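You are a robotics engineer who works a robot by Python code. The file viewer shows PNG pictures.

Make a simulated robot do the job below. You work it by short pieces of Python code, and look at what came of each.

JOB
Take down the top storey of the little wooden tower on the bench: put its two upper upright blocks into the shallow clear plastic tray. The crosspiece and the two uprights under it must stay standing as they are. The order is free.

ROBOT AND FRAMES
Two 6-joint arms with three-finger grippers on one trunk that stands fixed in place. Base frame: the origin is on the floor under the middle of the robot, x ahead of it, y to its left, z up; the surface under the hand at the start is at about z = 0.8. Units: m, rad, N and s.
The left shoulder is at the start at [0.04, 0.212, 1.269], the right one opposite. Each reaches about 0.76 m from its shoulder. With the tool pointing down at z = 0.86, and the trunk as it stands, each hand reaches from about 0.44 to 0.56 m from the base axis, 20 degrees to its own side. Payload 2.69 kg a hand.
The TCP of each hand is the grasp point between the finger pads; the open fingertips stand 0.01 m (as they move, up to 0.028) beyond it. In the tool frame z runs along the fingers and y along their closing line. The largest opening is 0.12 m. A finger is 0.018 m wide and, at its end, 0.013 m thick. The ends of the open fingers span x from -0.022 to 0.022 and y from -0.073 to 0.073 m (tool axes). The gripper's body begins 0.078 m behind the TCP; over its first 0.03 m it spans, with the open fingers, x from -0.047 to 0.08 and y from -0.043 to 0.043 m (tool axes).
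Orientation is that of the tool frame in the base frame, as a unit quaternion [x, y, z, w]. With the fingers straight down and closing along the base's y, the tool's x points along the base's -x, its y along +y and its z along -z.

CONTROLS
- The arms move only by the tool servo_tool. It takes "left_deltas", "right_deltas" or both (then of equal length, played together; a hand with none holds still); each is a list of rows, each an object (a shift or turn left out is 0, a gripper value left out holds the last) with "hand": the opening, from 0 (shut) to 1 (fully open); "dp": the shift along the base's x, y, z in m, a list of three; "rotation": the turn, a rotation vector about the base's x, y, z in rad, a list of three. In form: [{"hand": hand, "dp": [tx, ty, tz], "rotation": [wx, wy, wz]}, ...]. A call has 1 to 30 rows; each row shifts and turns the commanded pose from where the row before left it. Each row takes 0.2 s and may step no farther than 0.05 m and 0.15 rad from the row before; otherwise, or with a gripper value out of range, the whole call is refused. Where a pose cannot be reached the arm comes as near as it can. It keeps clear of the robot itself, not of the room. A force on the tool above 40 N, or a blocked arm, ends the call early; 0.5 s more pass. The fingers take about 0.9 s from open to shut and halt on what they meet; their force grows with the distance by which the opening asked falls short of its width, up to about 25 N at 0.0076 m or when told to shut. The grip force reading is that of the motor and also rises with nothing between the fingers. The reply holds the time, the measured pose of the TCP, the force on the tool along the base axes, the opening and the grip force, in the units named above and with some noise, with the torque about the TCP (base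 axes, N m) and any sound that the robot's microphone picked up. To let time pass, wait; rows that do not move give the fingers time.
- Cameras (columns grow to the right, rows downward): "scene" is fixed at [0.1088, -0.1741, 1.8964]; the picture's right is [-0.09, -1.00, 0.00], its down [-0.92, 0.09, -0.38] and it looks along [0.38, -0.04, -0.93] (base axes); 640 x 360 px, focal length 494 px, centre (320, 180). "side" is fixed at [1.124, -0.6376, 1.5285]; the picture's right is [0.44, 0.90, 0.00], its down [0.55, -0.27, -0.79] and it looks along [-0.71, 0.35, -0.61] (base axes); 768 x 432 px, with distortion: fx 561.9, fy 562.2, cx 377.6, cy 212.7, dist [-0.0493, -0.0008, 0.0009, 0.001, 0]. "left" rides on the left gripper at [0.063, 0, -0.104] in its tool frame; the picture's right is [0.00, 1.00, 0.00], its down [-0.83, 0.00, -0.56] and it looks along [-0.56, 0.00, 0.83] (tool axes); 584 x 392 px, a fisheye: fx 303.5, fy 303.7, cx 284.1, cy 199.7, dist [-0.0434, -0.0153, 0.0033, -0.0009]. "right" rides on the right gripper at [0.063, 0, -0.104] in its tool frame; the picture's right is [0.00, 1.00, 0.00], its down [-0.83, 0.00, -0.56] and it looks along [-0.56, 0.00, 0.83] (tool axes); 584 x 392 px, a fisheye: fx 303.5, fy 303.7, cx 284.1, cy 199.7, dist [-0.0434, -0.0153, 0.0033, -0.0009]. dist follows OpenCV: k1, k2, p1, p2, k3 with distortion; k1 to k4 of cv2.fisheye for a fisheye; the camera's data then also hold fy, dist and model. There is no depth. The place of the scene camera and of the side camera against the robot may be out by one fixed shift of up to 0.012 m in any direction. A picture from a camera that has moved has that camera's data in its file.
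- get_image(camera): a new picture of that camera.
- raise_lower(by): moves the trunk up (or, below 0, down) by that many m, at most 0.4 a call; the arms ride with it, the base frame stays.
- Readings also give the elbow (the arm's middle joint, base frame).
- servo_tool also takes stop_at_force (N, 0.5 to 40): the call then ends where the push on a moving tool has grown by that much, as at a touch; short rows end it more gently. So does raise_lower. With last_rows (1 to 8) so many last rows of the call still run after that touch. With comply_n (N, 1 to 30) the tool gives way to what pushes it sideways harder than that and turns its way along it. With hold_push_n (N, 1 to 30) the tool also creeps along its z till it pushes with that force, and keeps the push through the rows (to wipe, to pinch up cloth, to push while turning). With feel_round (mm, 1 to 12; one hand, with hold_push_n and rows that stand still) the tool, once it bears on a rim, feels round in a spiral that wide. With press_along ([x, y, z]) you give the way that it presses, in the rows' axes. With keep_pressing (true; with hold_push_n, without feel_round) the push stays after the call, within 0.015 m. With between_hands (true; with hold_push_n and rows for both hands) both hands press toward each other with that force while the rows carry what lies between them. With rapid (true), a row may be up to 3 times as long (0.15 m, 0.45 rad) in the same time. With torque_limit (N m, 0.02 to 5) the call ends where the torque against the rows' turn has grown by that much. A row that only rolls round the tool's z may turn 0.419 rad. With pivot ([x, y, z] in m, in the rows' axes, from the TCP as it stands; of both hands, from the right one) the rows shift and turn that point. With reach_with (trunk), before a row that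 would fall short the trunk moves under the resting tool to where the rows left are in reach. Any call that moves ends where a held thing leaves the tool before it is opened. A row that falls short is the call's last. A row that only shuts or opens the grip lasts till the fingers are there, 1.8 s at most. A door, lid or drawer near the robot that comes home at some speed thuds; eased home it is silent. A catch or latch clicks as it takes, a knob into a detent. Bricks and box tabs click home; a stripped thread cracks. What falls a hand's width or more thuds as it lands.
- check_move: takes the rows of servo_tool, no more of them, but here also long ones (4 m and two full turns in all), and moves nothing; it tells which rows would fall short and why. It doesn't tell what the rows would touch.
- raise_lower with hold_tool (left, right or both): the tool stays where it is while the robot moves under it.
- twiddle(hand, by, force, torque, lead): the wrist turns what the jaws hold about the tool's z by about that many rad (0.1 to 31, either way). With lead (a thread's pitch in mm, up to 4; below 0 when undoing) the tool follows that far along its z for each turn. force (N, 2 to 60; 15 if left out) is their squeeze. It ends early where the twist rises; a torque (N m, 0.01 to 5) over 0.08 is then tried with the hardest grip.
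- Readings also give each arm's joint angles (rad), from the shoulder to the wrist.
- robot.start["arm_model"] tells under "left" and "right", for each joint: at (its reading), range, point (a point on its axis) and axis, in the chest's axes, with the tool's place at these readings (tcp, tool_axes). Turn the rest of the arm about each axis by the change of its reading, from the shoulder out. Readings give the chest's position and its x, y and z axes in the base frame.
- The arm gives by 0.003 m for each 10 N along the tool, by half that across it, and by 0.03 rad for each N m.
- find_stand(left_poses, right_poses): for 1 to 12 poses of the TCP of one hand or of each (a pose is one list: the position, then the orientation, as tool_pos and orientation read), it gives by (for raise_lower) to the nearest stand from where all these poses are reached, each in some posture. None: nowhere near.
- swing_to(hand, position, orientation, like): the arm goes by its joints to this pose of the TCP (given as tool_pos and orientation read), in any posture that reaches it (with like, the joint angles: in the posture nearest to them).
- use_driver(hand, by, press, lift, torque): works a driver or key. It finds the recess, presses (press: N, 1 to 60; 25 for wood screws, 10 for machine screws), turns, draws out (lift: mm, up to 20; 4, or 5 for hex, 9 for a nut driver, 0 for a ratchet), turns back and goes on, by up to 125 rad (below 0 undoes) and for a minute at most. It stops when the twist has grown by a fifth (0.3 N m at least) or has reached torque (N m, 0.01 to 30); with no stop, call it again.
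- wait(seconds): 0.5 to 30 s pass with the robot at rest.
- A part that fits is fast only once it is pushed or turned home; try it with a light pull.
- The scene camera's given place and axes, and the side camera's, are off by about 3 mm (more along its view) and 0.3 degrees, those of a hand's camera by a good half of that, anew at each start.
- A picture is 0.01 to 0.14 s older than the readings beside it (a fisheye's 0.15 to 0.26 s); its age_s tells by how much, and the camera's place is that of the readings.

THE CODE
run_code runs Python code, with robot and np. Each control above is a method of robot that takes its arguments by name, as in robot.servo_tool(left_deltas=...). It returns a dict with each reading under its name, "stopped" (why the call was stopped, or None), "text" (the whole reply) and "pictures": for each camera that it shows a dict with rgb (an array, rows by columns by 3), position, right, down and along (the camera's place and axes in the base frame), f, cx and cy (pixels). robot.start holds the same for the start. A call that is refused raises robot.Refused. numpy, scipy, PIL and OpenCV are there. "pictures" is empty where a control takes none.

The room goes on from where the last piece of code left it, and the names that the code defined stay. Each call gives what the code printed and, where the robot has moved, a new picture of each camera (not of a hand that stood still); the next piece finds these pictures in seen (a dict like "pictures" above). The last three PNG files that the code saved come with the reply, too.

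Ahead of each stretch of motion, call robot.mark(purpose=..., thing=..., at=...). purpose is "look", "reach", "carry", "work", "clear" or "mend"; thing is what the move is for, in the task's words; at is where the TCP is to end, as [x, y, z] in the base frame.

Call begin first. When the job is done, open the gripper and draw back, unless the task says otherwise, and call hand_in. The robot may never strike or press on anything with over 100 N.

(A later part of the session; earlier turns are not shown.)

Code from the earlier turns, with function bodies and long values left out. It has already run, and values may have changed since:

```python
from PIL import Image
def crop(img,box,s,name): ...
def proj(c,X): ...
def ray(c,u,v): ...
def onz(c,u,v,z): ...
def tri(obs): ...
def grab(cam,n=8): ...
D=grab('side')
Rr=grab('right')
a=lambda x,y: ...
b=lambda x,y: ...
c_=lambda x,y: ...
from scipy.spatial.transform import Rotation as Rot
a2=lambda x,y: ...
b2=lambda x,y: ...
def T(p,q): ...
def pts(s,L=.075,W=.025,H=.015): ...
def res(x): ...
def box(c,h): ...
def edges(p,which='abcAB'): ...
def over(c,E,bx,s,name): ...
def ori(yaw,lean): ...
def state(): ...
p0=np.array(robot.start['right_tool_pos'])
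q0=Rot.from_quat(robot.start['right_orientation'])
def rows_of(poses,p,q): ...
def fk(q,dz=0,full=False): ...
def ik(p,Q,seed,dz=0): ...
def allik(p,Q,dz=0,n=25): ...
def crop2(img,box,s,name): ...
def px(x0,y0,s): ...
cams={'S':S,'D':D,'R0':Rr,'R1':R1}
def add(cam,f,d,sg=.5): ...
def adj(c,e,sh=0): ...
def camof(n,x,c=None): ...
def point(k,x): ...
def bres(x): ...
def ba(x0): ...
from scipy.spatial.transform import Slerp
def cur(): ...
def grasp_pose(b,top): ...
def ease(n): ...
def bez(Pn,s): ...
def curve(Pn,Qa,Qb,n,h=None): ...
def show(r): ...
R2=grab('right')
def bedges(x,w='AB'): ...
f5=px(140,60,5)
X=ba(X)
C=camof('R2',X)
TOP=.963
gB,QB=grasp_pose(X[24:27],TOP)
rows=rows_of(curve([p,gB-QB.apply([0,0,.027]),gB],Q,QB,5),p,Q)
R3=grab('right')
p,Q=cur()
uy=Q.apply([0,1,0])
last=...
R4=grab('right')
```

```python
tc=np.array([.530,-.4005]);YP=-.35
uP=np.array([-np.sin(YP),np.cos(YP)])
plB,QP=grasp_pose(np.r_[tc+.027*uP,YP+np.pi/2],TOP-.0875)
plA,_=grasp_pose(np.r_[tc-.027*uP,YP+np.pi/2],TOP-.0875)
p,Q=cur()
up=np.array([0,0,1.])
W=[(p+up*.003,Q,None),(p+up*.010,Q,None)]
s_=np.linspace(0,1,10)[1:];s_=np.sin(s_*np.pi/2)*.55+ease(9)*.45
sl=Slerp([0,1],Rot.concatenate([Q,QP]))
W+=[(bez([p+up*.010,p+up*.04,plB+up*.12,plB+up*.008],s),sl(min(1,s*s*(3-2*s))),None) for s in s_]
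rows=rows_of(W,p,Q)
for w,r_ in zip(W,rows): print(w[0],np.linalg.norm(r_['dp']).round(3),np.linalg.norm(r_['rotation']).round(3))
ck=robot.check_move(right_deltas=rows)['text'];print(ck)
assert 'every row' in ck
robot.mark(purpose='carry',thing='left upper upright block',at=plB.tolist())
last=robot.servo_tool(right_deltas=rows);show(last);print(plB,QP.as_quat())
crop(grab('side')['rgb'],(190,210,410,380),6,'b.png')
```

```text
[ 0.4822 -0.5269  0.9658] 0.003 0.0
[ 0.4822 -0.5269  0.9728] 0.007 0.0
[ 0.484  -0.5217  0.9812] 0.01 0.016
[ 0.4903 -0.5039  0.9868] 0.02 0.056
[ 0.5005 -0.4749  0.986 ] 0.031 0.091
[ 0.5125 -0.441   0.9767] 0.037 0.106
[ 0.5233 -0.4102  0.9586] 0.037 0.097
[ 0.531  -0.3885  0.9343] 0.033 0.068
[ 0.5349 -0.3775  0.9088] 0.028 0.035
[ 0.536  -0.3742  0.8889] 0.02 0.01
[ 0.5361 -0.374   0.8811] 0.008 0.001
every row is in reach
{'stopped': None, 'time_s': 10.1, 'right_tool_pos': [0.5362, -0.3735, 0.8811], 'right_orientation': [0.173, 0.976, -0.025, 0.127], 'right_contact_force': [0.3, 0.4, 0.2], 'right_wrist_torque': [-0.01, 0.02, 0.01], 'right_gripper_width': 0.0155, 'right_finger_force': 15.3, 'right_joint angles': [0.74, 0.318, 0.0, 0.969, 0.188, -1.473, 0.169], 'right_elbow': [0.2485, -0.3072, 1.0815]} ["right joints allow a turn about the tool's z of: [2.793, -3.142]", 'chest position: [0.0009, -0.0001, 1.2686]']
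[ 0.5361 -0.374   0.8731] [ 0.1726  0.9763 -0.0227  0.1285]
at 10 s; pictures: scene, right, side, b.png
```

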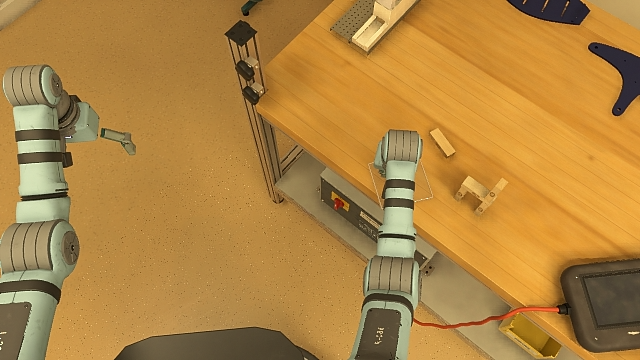

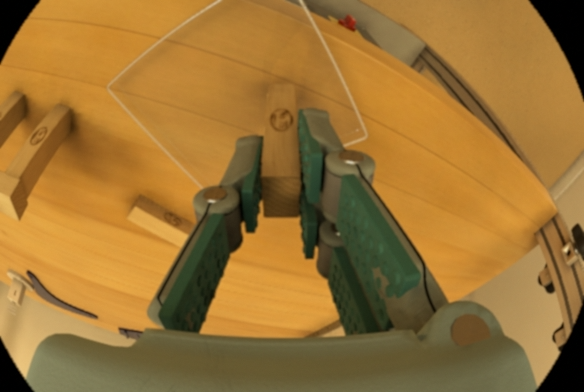

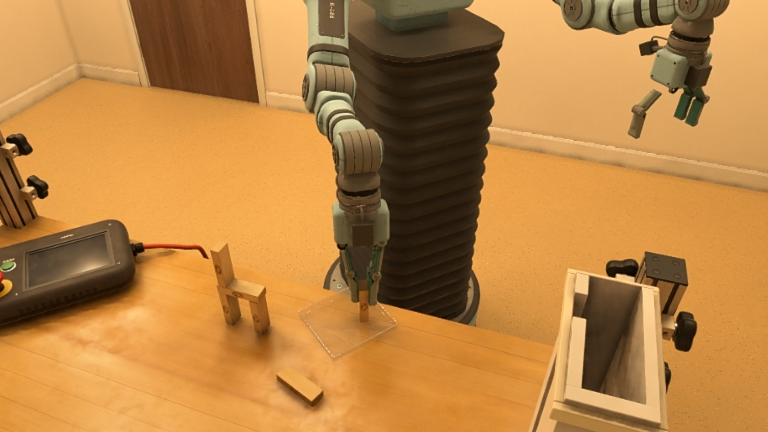

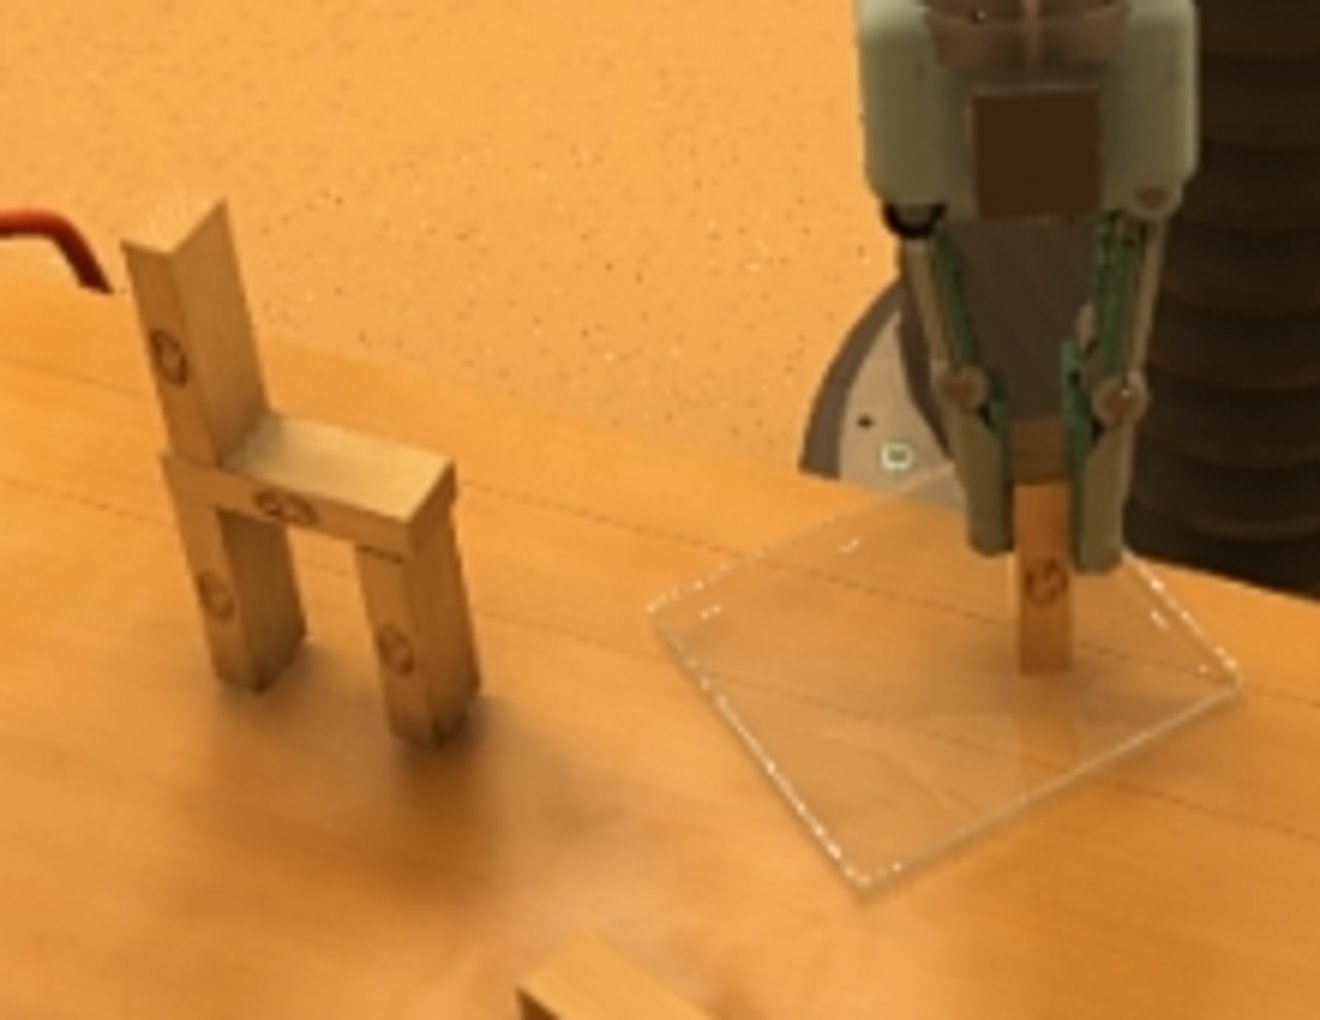

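```python
last=robot.servo_tool(right_deltas=[{'dp':[0,0,-.0015]}]*9,stop_at_force=2.0);show(last)
crop(grab('side')['rgb'],(290,255,410,370),8,'b.png')
crop(grab('right')['rgb'],(170,30,390,250),5,'a.png')
```

```text
{'stopped': "stopped in row 5 (right hand): the force on the tool changed by as much as was asked; the commanded pose now lies on the row's line, as far along as the tool got", 'time_s': 11.7, 'right_tool_pos': [0.537, -0.3737, 0.8741], 'right_orientation': [0.174, 0.976, -0.025, 0.127], 'right_contact_force': [0.1, 0.2, 0.3], 'right_wrist_torque': [0.04, -0.02, -0.02], 'right_gripper_width': 0.0155, 'right_finger_force': 15.5, 'right_joint angles': [0.74, 0.316, 0.0, 0.949, 0.187, -1.454, 0.168], 'right_elbow': [0.2485, -0.3057, 1.0818]} ["right joints allow a turn about the tool's z of: [2.793, -3.142]", 'chest position: [0.0009, 0.0, 1.2685]', "stopped in row 5 (right hand): the force on the tool changed by as much as was asked; the commanded pose now lies on the row's line, as far along as the tool got"]
at 12 s; pictures: scene, right, side, b.png, a.png
```

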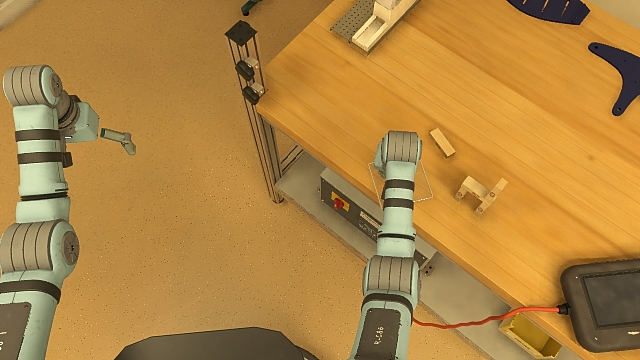

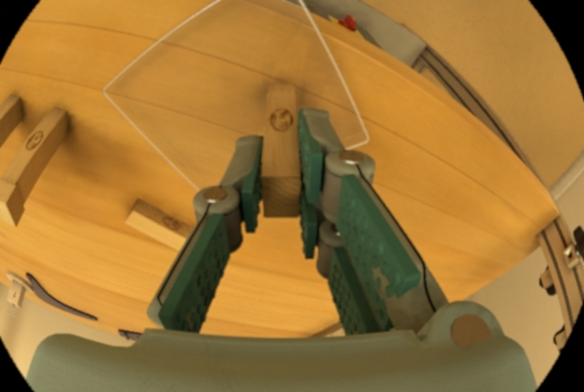

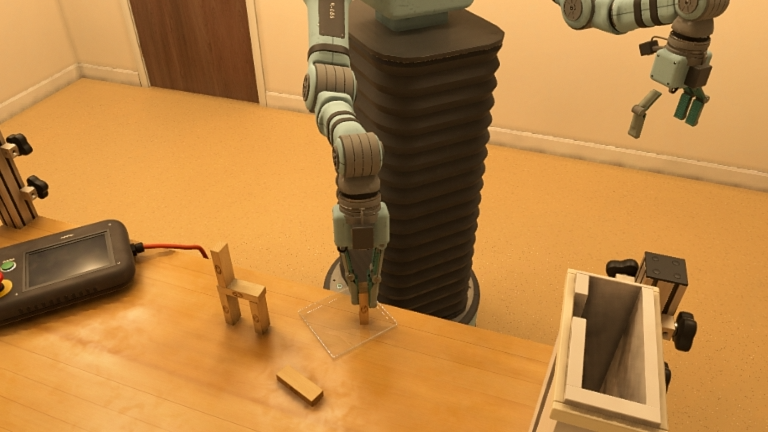

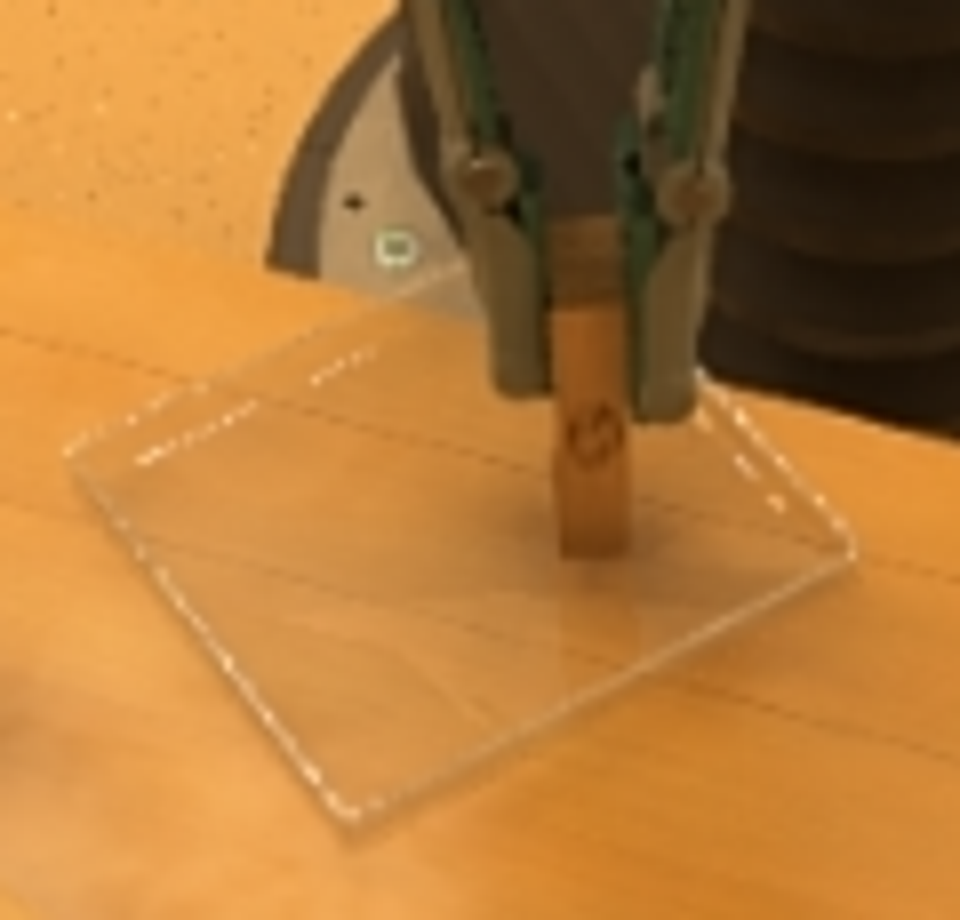

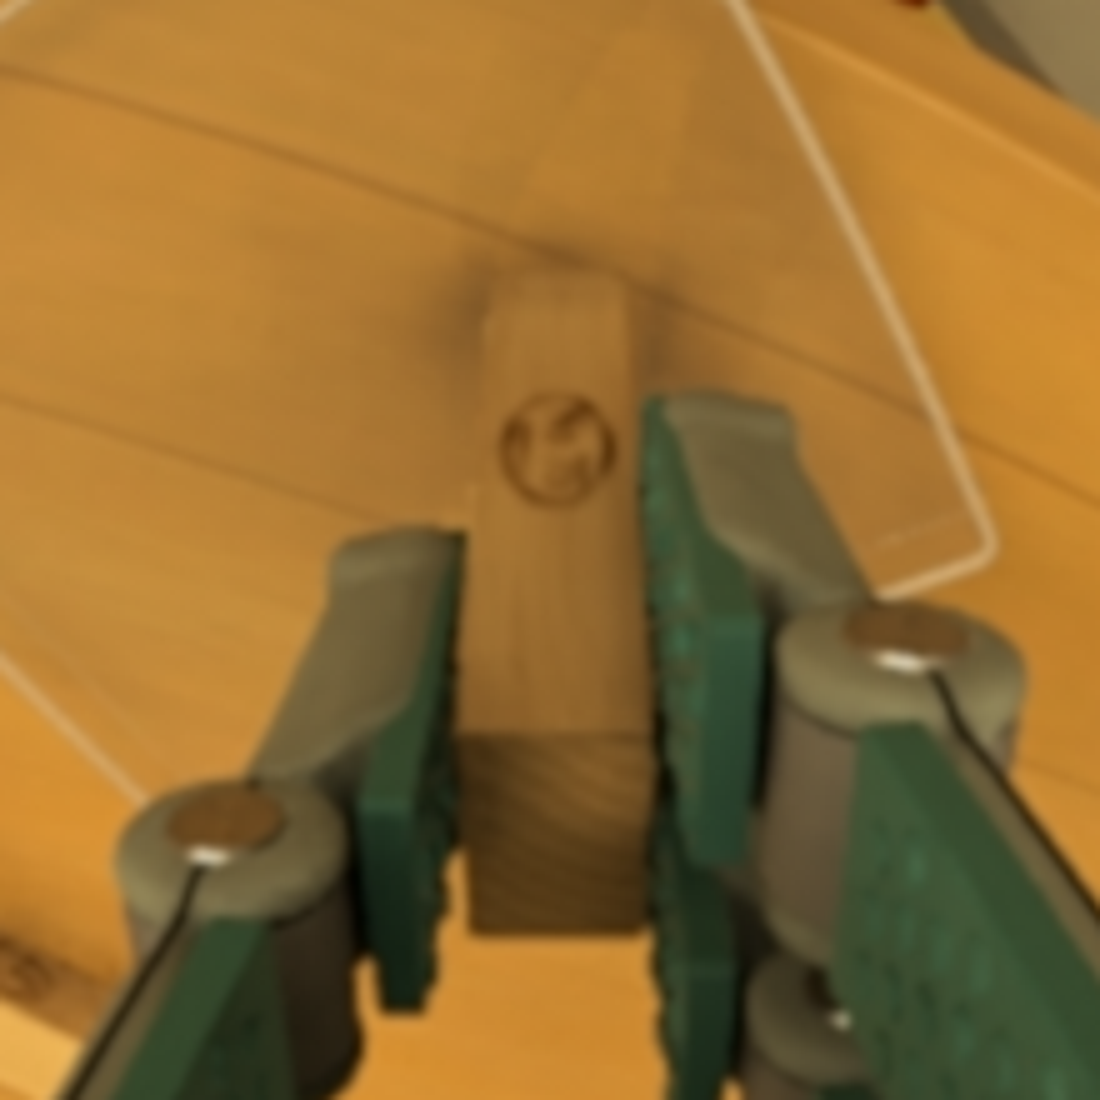

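```python
p,Q=cur();zPlace=p[2]
gA,QA=grasp_pose(X[21:24],TOP);hA=gA-QA.apply([0,0,.055])
W1=[(p,Q,.15),(p,Q,.22),(p,Q,.3),(p+up*.005,Q,None),(p+up*.02,Q,None),(p+up*.045,Q,None)]
n=9;t=np.arange(1,n+1)/n;s_=np.sin(t*np.pi/2)*.6+ease(n)*.4
sl=Slerp([0,1],Rot.concatenate([Q,QA]))
W2=[(bez([p+up*.045,p+up*.13,hA+up*.04+[.02,.03,0],hA],s),sl(min(1,s*s*(3-2*s))),None) for s in s_]
rows=rows_of(W1+W2,p,Q)
for w,r_ in zip(W1+W2,rows): print(w[0],np.linalg.norm(r_['dp']).round(3),np.linalg.norm(r_['rotation']).round(3))
ck=robot.check_move(right_deltas=rows)['text'];print(ck);assert 'every row' in ck
assert max(np.linalg.norm(r_['dp']) for r_ in rows)<.048
robot.mark(purpose='clear',thing='left upper upright block',at=(p+up*.045).tolist())
last=robot.servo_tool(right_deltas=rows[:len(W1)]);show(last)
assert last['stopped'] is None and last['right_gripper_width']>.03
robot.mark(purpose='reach',thing='right upper upright block',at=gA.tolist())
last=robot.servo_tool(right_deltas=rows_of(W2,*cur()));show(last);print(hA,QA.as_quat())
R5=grab('right');cams['R5']=R5
over(camof('R5',X),bedges(X,'A'),(200,30,380,200),6,'a.png');crop2(R5['rgb'],(200,30,380,200),6,'b.png')
```

```text
[ 0.537  -0.3737  0.8741] 0.0 0.0
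[ 0.537  -0.3737  0.8741] 0.0 0.0
[ 0.537  -0.3737  0.8741] 0.0 0.0
[ 0.537  -0.3737  0.8791] 0.005 0.0
[ 0.537  -0.3737  0.8941] 0.015 0.0
[ 0.537  -0.3737  0.9191] 0.025 0.0
[ 0.5337 -0.3796  0.9476] 0.029 0.019
[ 0.523  -0.3992  0.9764] 0.036 0.061
[ 0.5056 -0.4305  1.0012] 0.044 0.096
[ 0.4849 -0.4676  1.0184] 0.046 0.109
[ 0.4651 -0.5027  1.0268] 0.041 0.097
[ 0.4494 -0.5299  1.027 ] 0.031 0.067
[ 0.4393 -0.5468  1.0221] 0.02 0.034
[ 0.4342 -0.555   1.0163] 0.011 0.01
[ 0.4328 -0.5573  1.0137] 0.004 0.001
every row is in reach
{'stopped': None, 'time_s': 13.6, 'right_tool_pos': [0.536, -0.3741, 0.9202], 'right_orientation': [0.174, 0.976, -0.025, 0.128], 'right_contact_force': [0.2, -1.1, 0.2], 'right_wrist_torque': [-0.01, 0.04, 0.0], 'right_gripper_width': 0.0355, 'right_finger_force': 0.0, 'right_joint angles': [0.763, 0.339, 0.0, 1.091, 0.202, -1.616, 0.182], 'right_elbow': [0.2523, -0.3074, 1.0868]} ["right joints allow a turn about the tool's z of: [2.793, -3.142]", 'chest position: [0.0009, 0.0001, 1.2686]']
{'stopped': None, 'time_s': 15.8, 'right_tool_pos': [0.4335, -0.5583, 1.0131], 'right_orientation': [0.406, 0.905, -0.052, 0.119], 'right_contact_force': [-0.7, -0.3, -0.4], 'right_wrist_torque': [0.02, 0.0, -0.01], 'right_gripper_width': 0.0355, 'right_finger_force': 0.1, 'right_joint angles': [0.702, 0.859, 0.0, 1.225, 0.562, -1.796, 0.508], 'right_elbow': [0.188, -0.4319, 1.1402]} ["right joints allow a turn about the tool's z of: [2.443, -3.491]", 'chest position: [0.001, -0.0002, 1.2685]']
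[ 0.4328 -0.5573  1.0137] [ 0.4073  0.9039 -0.0536  0.119 ]
at 16 s; pictures: scene, right, side, a.png, b.png
```

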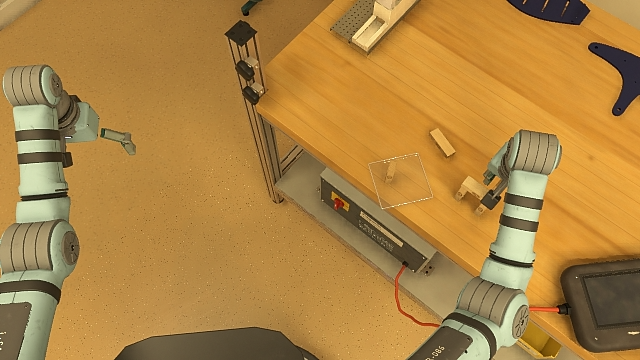

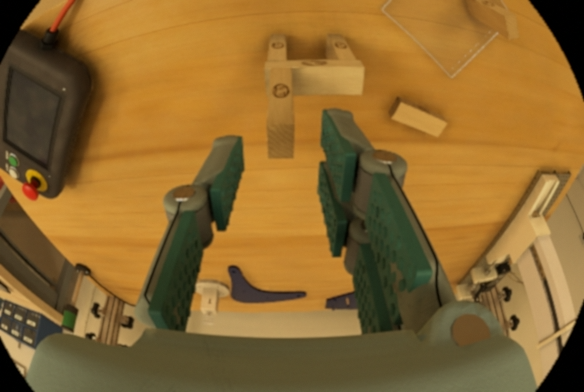

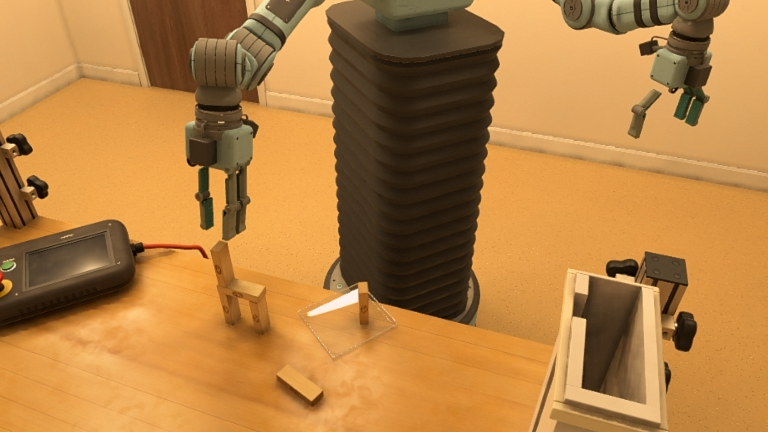

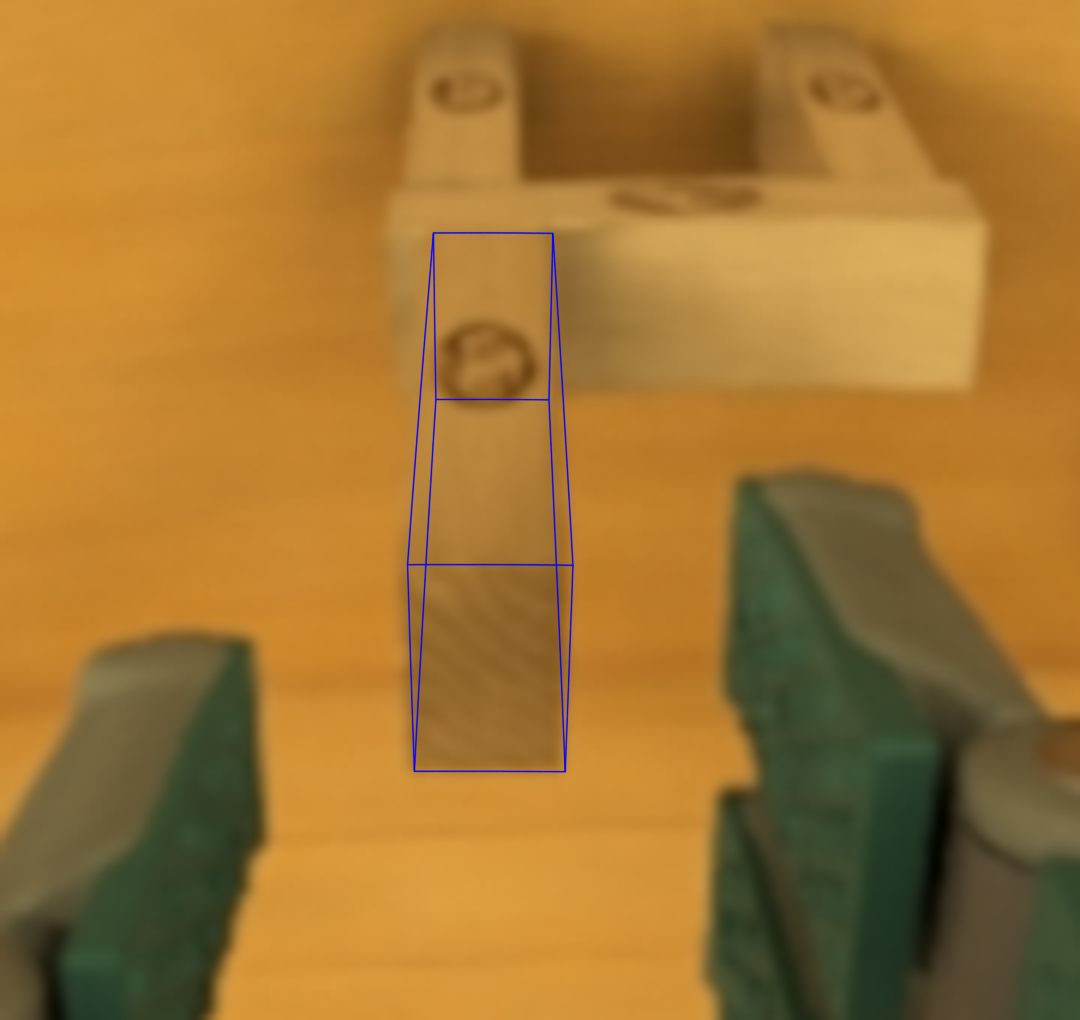

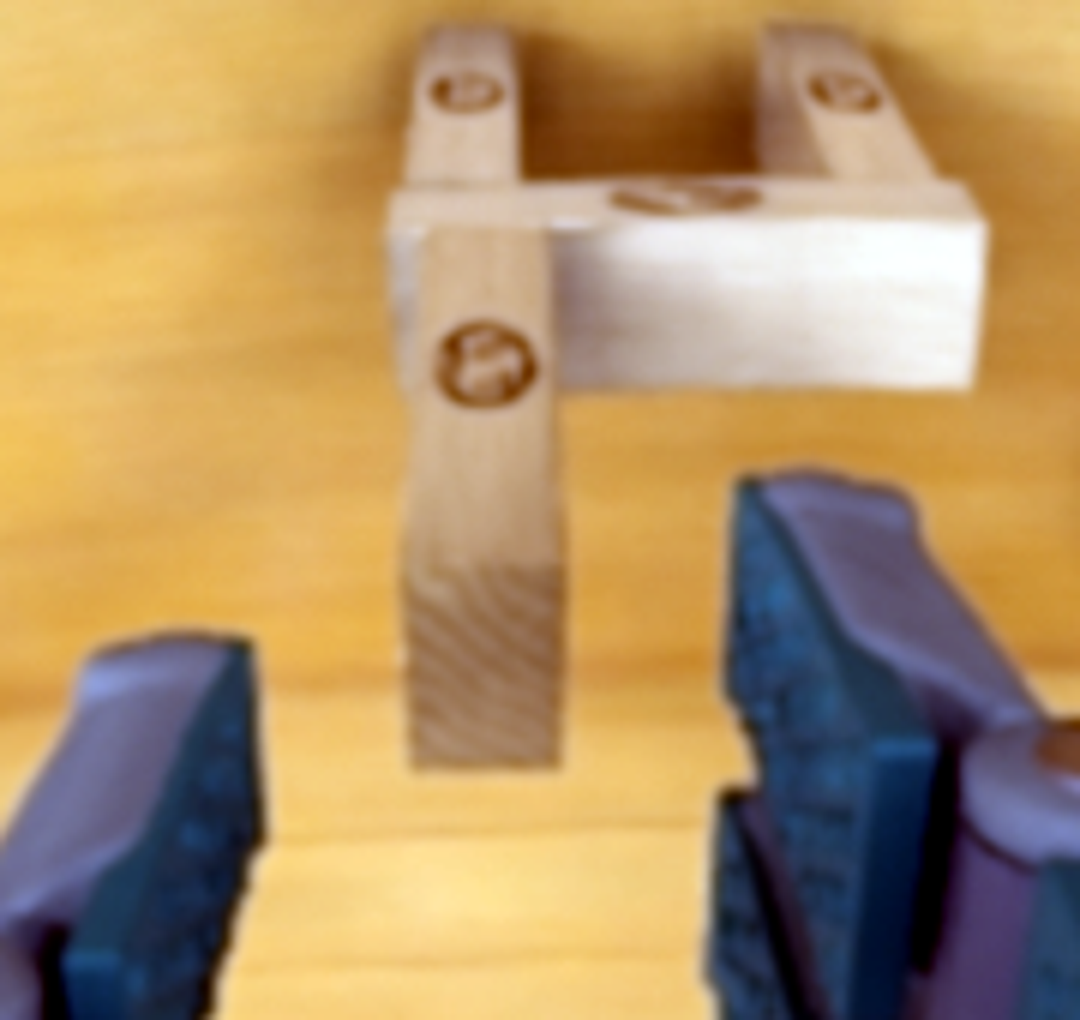

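```python
p,Q=cur()
rows=rows_of(curve([p,gA-QA.apply([0,0,.027]),gA],Q,QA,5),p,Q)
last=robot.servo_tool(right_deltas=rows);show(last);print(gA,QA.as_quat())
R6=grab('right')
over(camof('R',X,R6),bedges(X,'A'),(170,70,390,280),5,'a.png')
crop2(R6['rgb'],(170,70,390,280),5,'b.png')
```

```text
{'stopped': None, 'time_s': 17.4, 'right_tool_pos': [0.4423, -0.5679, 0.961], 'right_orientation': [0.408, 0.904, -0.053, 0.119], 'right_contact_force': [0.0, -0.4, -0.1], 'right_wrist_torque': [-0.01, 0.04, 0.03], 'right_gripper_width': 0.0355, 'right_finger_force': 0.1, 'right_joint angles': [0.689, 0.798, 0.0, 1.045, 0.499, -1.62, 0.447], 'right_elbow': [0.1904, -0.422, 1.1279]} ["right joints allow a turn about the tool's z of: [2.443, -3.316]", 'chest position: [0.0009, -0.0002, 1.2686]']
[ 0.4422 -0.5679  0.9606] [ 0.4073  0.9039 -0.0536  0.119 ]
at 17 s; pictures: scene, right, side, a.png, b.png
```

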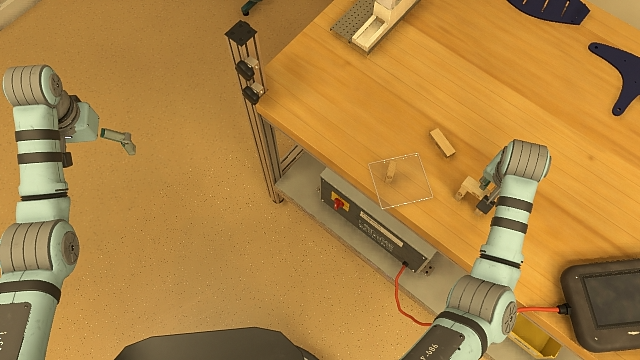

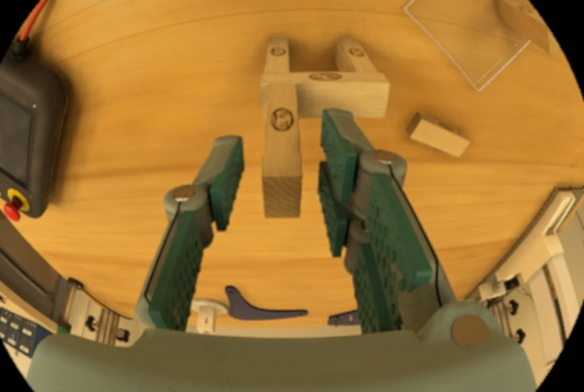

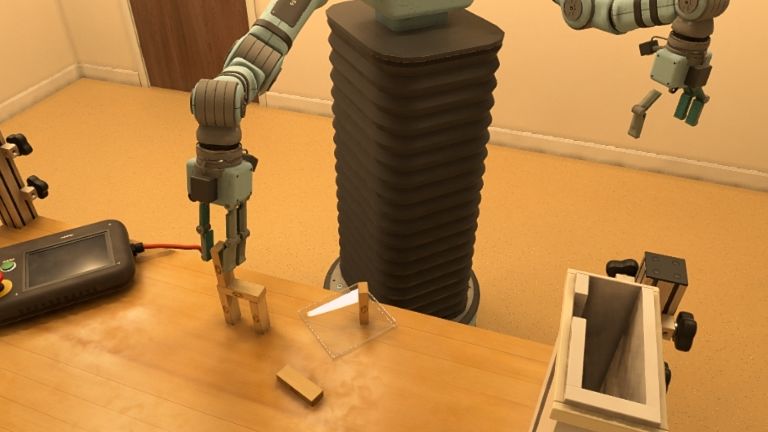

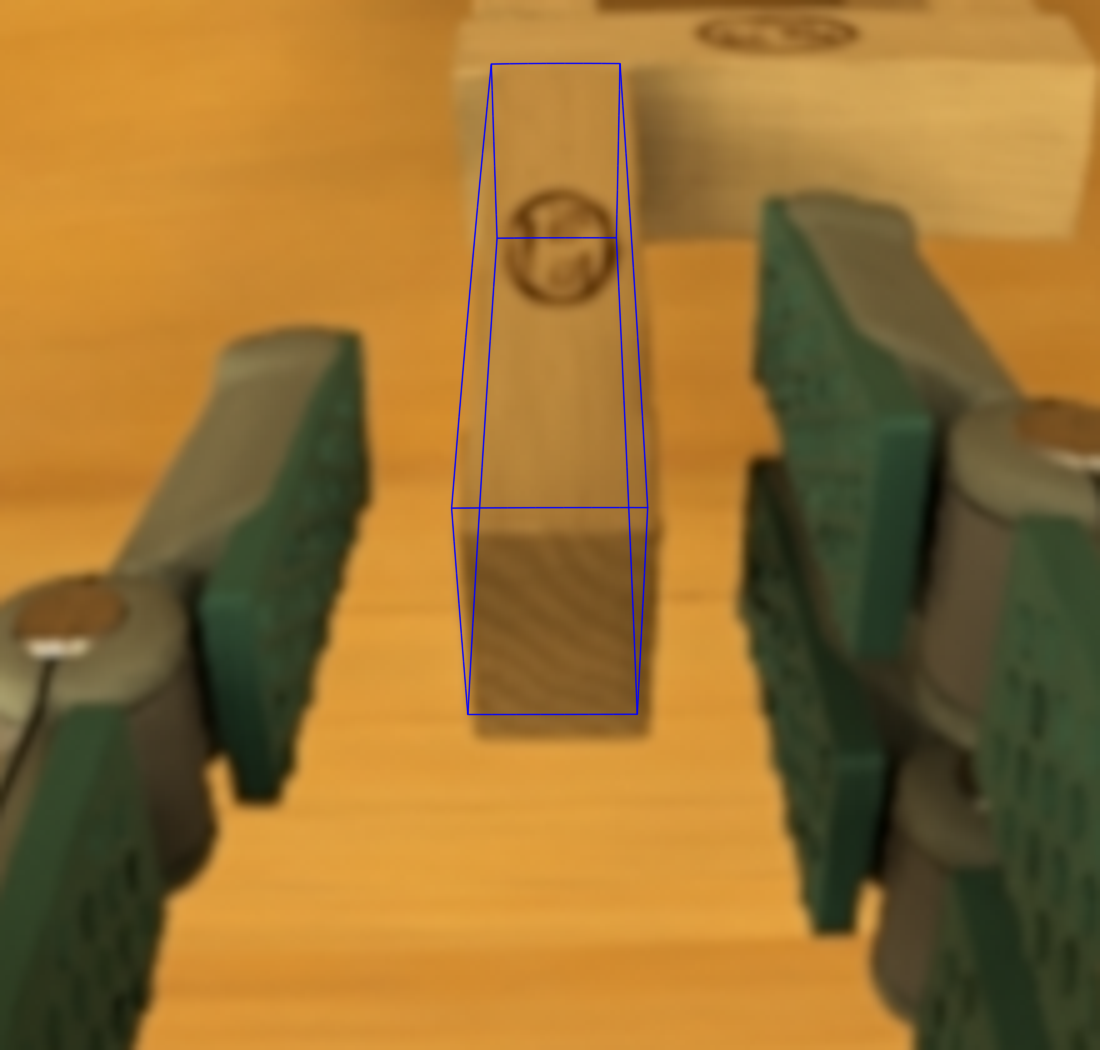

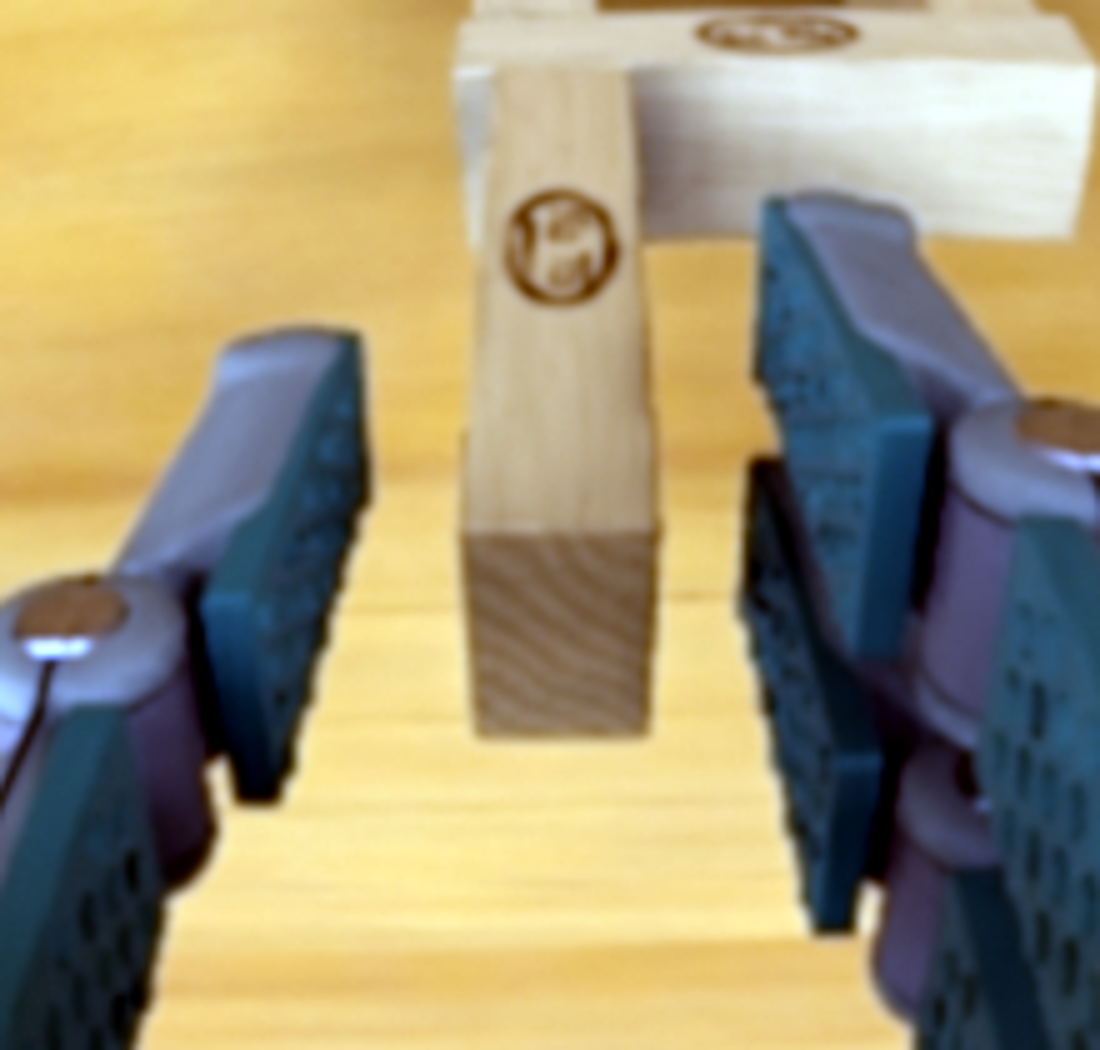

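```python
p,Q=cur();uy=Q.apply([0,1,0])
last=robot.servo_tool(right_deltas=[{'hand':.22,'dp':(uy*.0004).tolist()},{'hand':.165},{'hand':.125},{'hand':.085},{'hand':.0}]);show(last)
assert last['stopped'] is None and .012<last['right_gripper_width']<.018 and last['right_finger_force']>8
crop(grab('right',2)['rgb'],(170,30,400,250),4,'a.png')
p,Q=cur()
W=[(p+up*.003,Q,None),(p+up*.012,Q,None)]
n=10;t=np.arange(1,n+1)/n;s_=np.sin(t*np.pi/2)*.55+ease(n)*.45
sl=Slerp([0,1],Rot.concatenate([Q,QP]))
W+=[(bez([p+up*.012,p+up*.06,plA+up*.14,plA+up*.007],s),sl(min(1,s*s*(3-2*s))),None) for s in s_]
rows=rows_of(W,p,Q)
for w,r_ in zip(W,rows): print(w[0],np.linalg.norm(r_['dp']).round(3),np.linalg.norm(r_['rotation']).round(3))
# clearance of the held block from the crosspiece's left end
for w in W[3:]:
    assert w[0][2]-p[2]>.018 or np.linalg.norm(w[0][:2]-gB[:2])>.05
ck=robot.check_move(right_deltas=rows)['text'];print(ck);assert 'every row' in ck
robot.mark(purpose='carry',thing='right upper upright block',at=plA.tolist())
last=robot.servo_tool(right_deltas=rows);show(last);print(plA,QP.as_quat())
crop(grab('side')['rgb'],(190,210,410,380),6,'b.png')
```

```text
{'stopped': None, 'time_s': 19.1, 'right_tool_pos': [0.4427, -0.5679, 0.9611], 'right_orientation': [0.409, 0.903, -0.053, 0.118], 'right_contact_force': [-0.7, 0.0, -0.5], 'right_mean force': [-0.03, 0.17, 0.05], 'right_wrist_torque': [0.0, 0.01, 0.0], 'right_gripper_width': 0.0154, 'right_finger_force': 24.3, 'right_joint angles': [0.693, 0.796, 0.0, 1.04, 0.497, -1.62, 0.447], 'right_elbow': [0.1934, -0.4231, 1.129]} ["right joints allow a turn about the tool's z of: [2.443, -3.316]", 'chest position: [0.001, -0.0002, 1.2686]']
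[ 0.4427 -0.5679  0.9641] 0.003 0.0
[ 0.4427 -0.5679  0.9731] 0.009 0.0
[ 0.4447 -0.564   0.9856] 0.013 0.014
[ 0.4517 -0.5506  0.9957] 0.018 0.047
[ 0.4635 -0.5282  0.9999] 0.026 0.079
[ 0.4781 -0.5002  0.9958] 0.032 0.098
[ 0.4927 -0.4723  0.9822] 0.034 0.098
[ 0.5047 -0.4493  0.9604] 0.034 0.08
[ 0.5126 -0.4342  0.9338] 0.032 0.053
[ 0.5164 -0.4269  0.9075] 0.028 0.025
[ 0.5175 -0.4249  0.8876] 0.02 0.007
[ 0.5176 -0.4247  0.8801] 0.008 0.001
every row is in reach
{'stopped': 'stopped in row 8 (right hand): the held thing left the tool; the commanded pose is now the measured one', 'time_s': 20.9, 'right_tool_pos': [0.4924, -0.4709, 0.9785], 'right_orientation': [0.249, 0.96, -0.035, 0.127], 'right_contact_force': [0.2, 0.6, 0.2], 'right_wrist_torque': [-0.04, 0.02, -0.05], 'right_gripper_width': 0.0, 'right_finger_force': 20.6, 'right_joint angles': [0.752, 0.606, 0.0, 1.215, 0.398, -1.763, 0.26], 'right_elbow': [0.2242, -0.3762, 1.1117]} ["right joints allow a turn about the tool's z of: [2.618, -3.142]", 'chest position: [0.0006, 0.0006, 1.2678]', 'stopped in row 8 (right hand): the held thing left the tool; the commanded pose is now the measured one']
[ 0.5176 -0.4247  0.8731] [ 0.1726  0.9763 -0.0227  0.1285]
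at 21 s; pictures: scene, right, side, a.png, b.png
```

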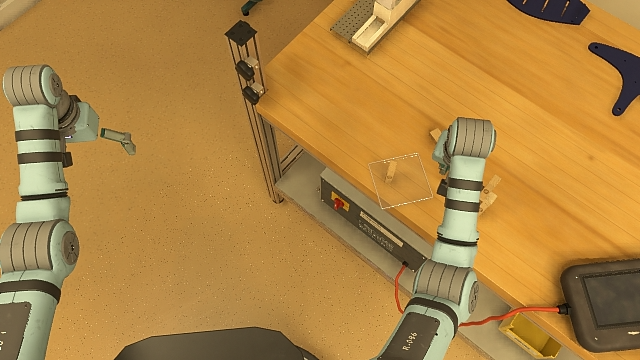

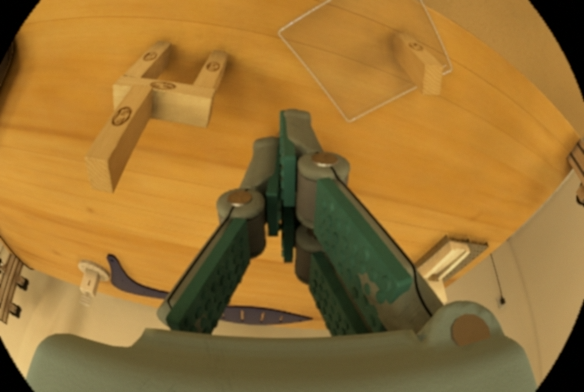

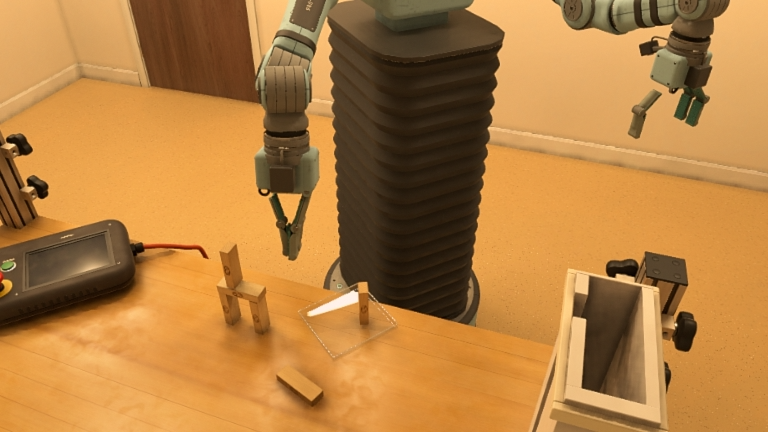

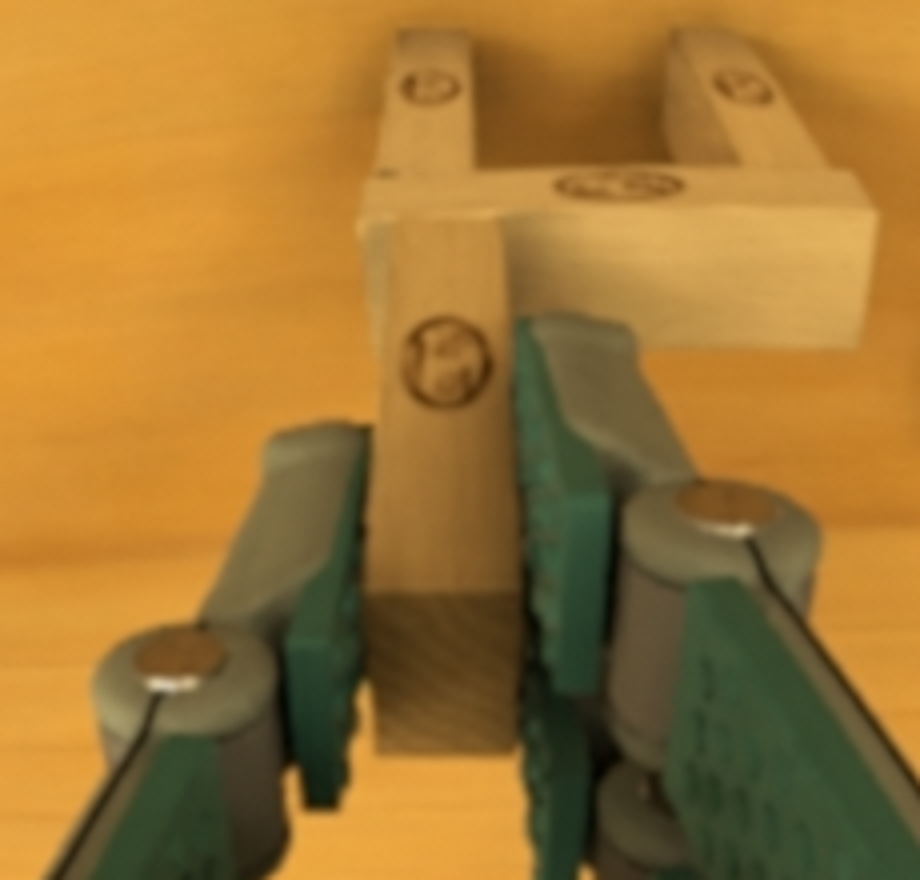

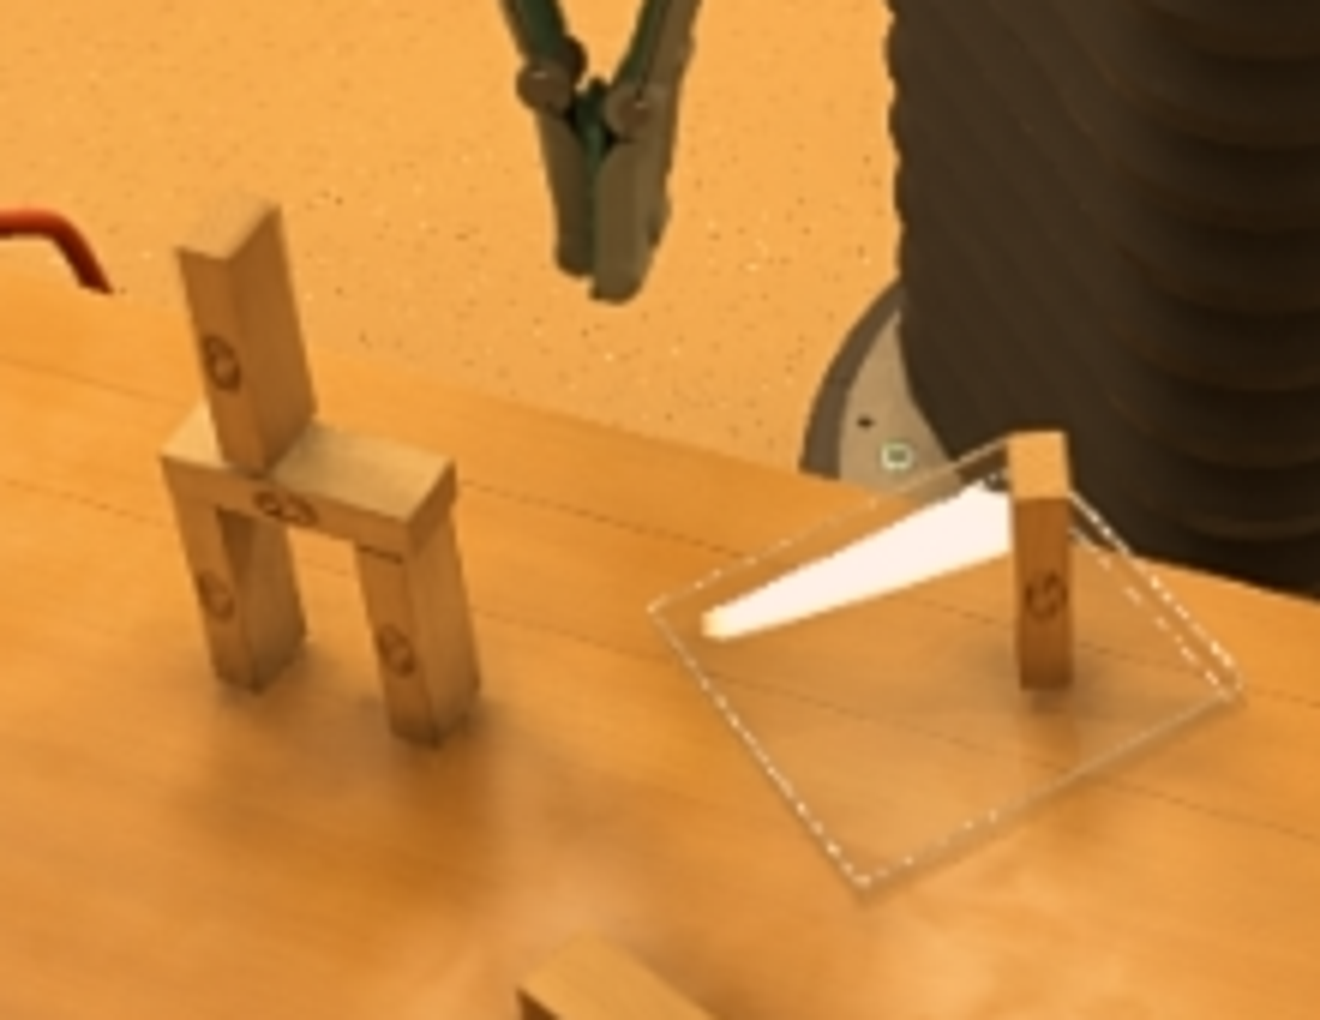

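```python
print(last['text'])
R7=grab('right');D7=grab('side');S7=grab('scene')
crop2(R7['rgb'],(70,30,250,205),6,'a.png')
im=np.hstack([np.array(Image.fromarray(c['rgb']).crop((200,235,285,345)).resize((680,880),Image.BICUBIC)) for c in (D,D7)]);Image.fromarray(im).save('b.png')
crop(S7['rgb'],(445,150,520,225),11,'c.png')
```

```text
time_s: 20.9
left_tool_pos: [0.552, 0.2119, 1.0414]
left_orientation: [-0.001, 1.0, 0.0, 0.001]
left_contact_force: [-0.3, -0.1, -0.7]
left_wrist_torque: [0.03, -0.02, -0.01]
left_gripper_width: 0.1202
left_finger_force: 0.1
left_joint angles: [1.199, -0.002, 0.0, 0.801, -0.002, -2.0, 0.0]
left_elbow: [0.323, 0.2123, 1.1887]
right_tool_pos: [0.4924, -0.4709, 0.9785]
right_orientation: [0.249, 0.96, -0.035, 0.127]
right_contact_force: [0.2, 0.6, 0.2]
right_wrist_torque: [-0.04, 0.02, -0.05]
right_gripper_width: 0.0
right_finger_force: 20.6
right_joint angles: [0.752, 0.606, 0.0, 1.215, 0.398, -1.763, 0.26]
right_elbow: [0.2242, -0.3762, 1.1117]
right joints allow a turn about the tool's z of: [2.618, -3.142]
trunk travel left (down, up): [-0.396, 0.102]
chest position: [0.0006, 0.0006, 1.2678]
chest axes: [[1.0, 0.0, -0.0008], [0.0, 1.0, -0.0005], [0.0008, 0.0005, 1.0]]
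stopped in row 8 (right hand): the held thing left the tool; the commanded pose is now the measured one
at 21 s; pictures: a.png, b.png, c.png
```

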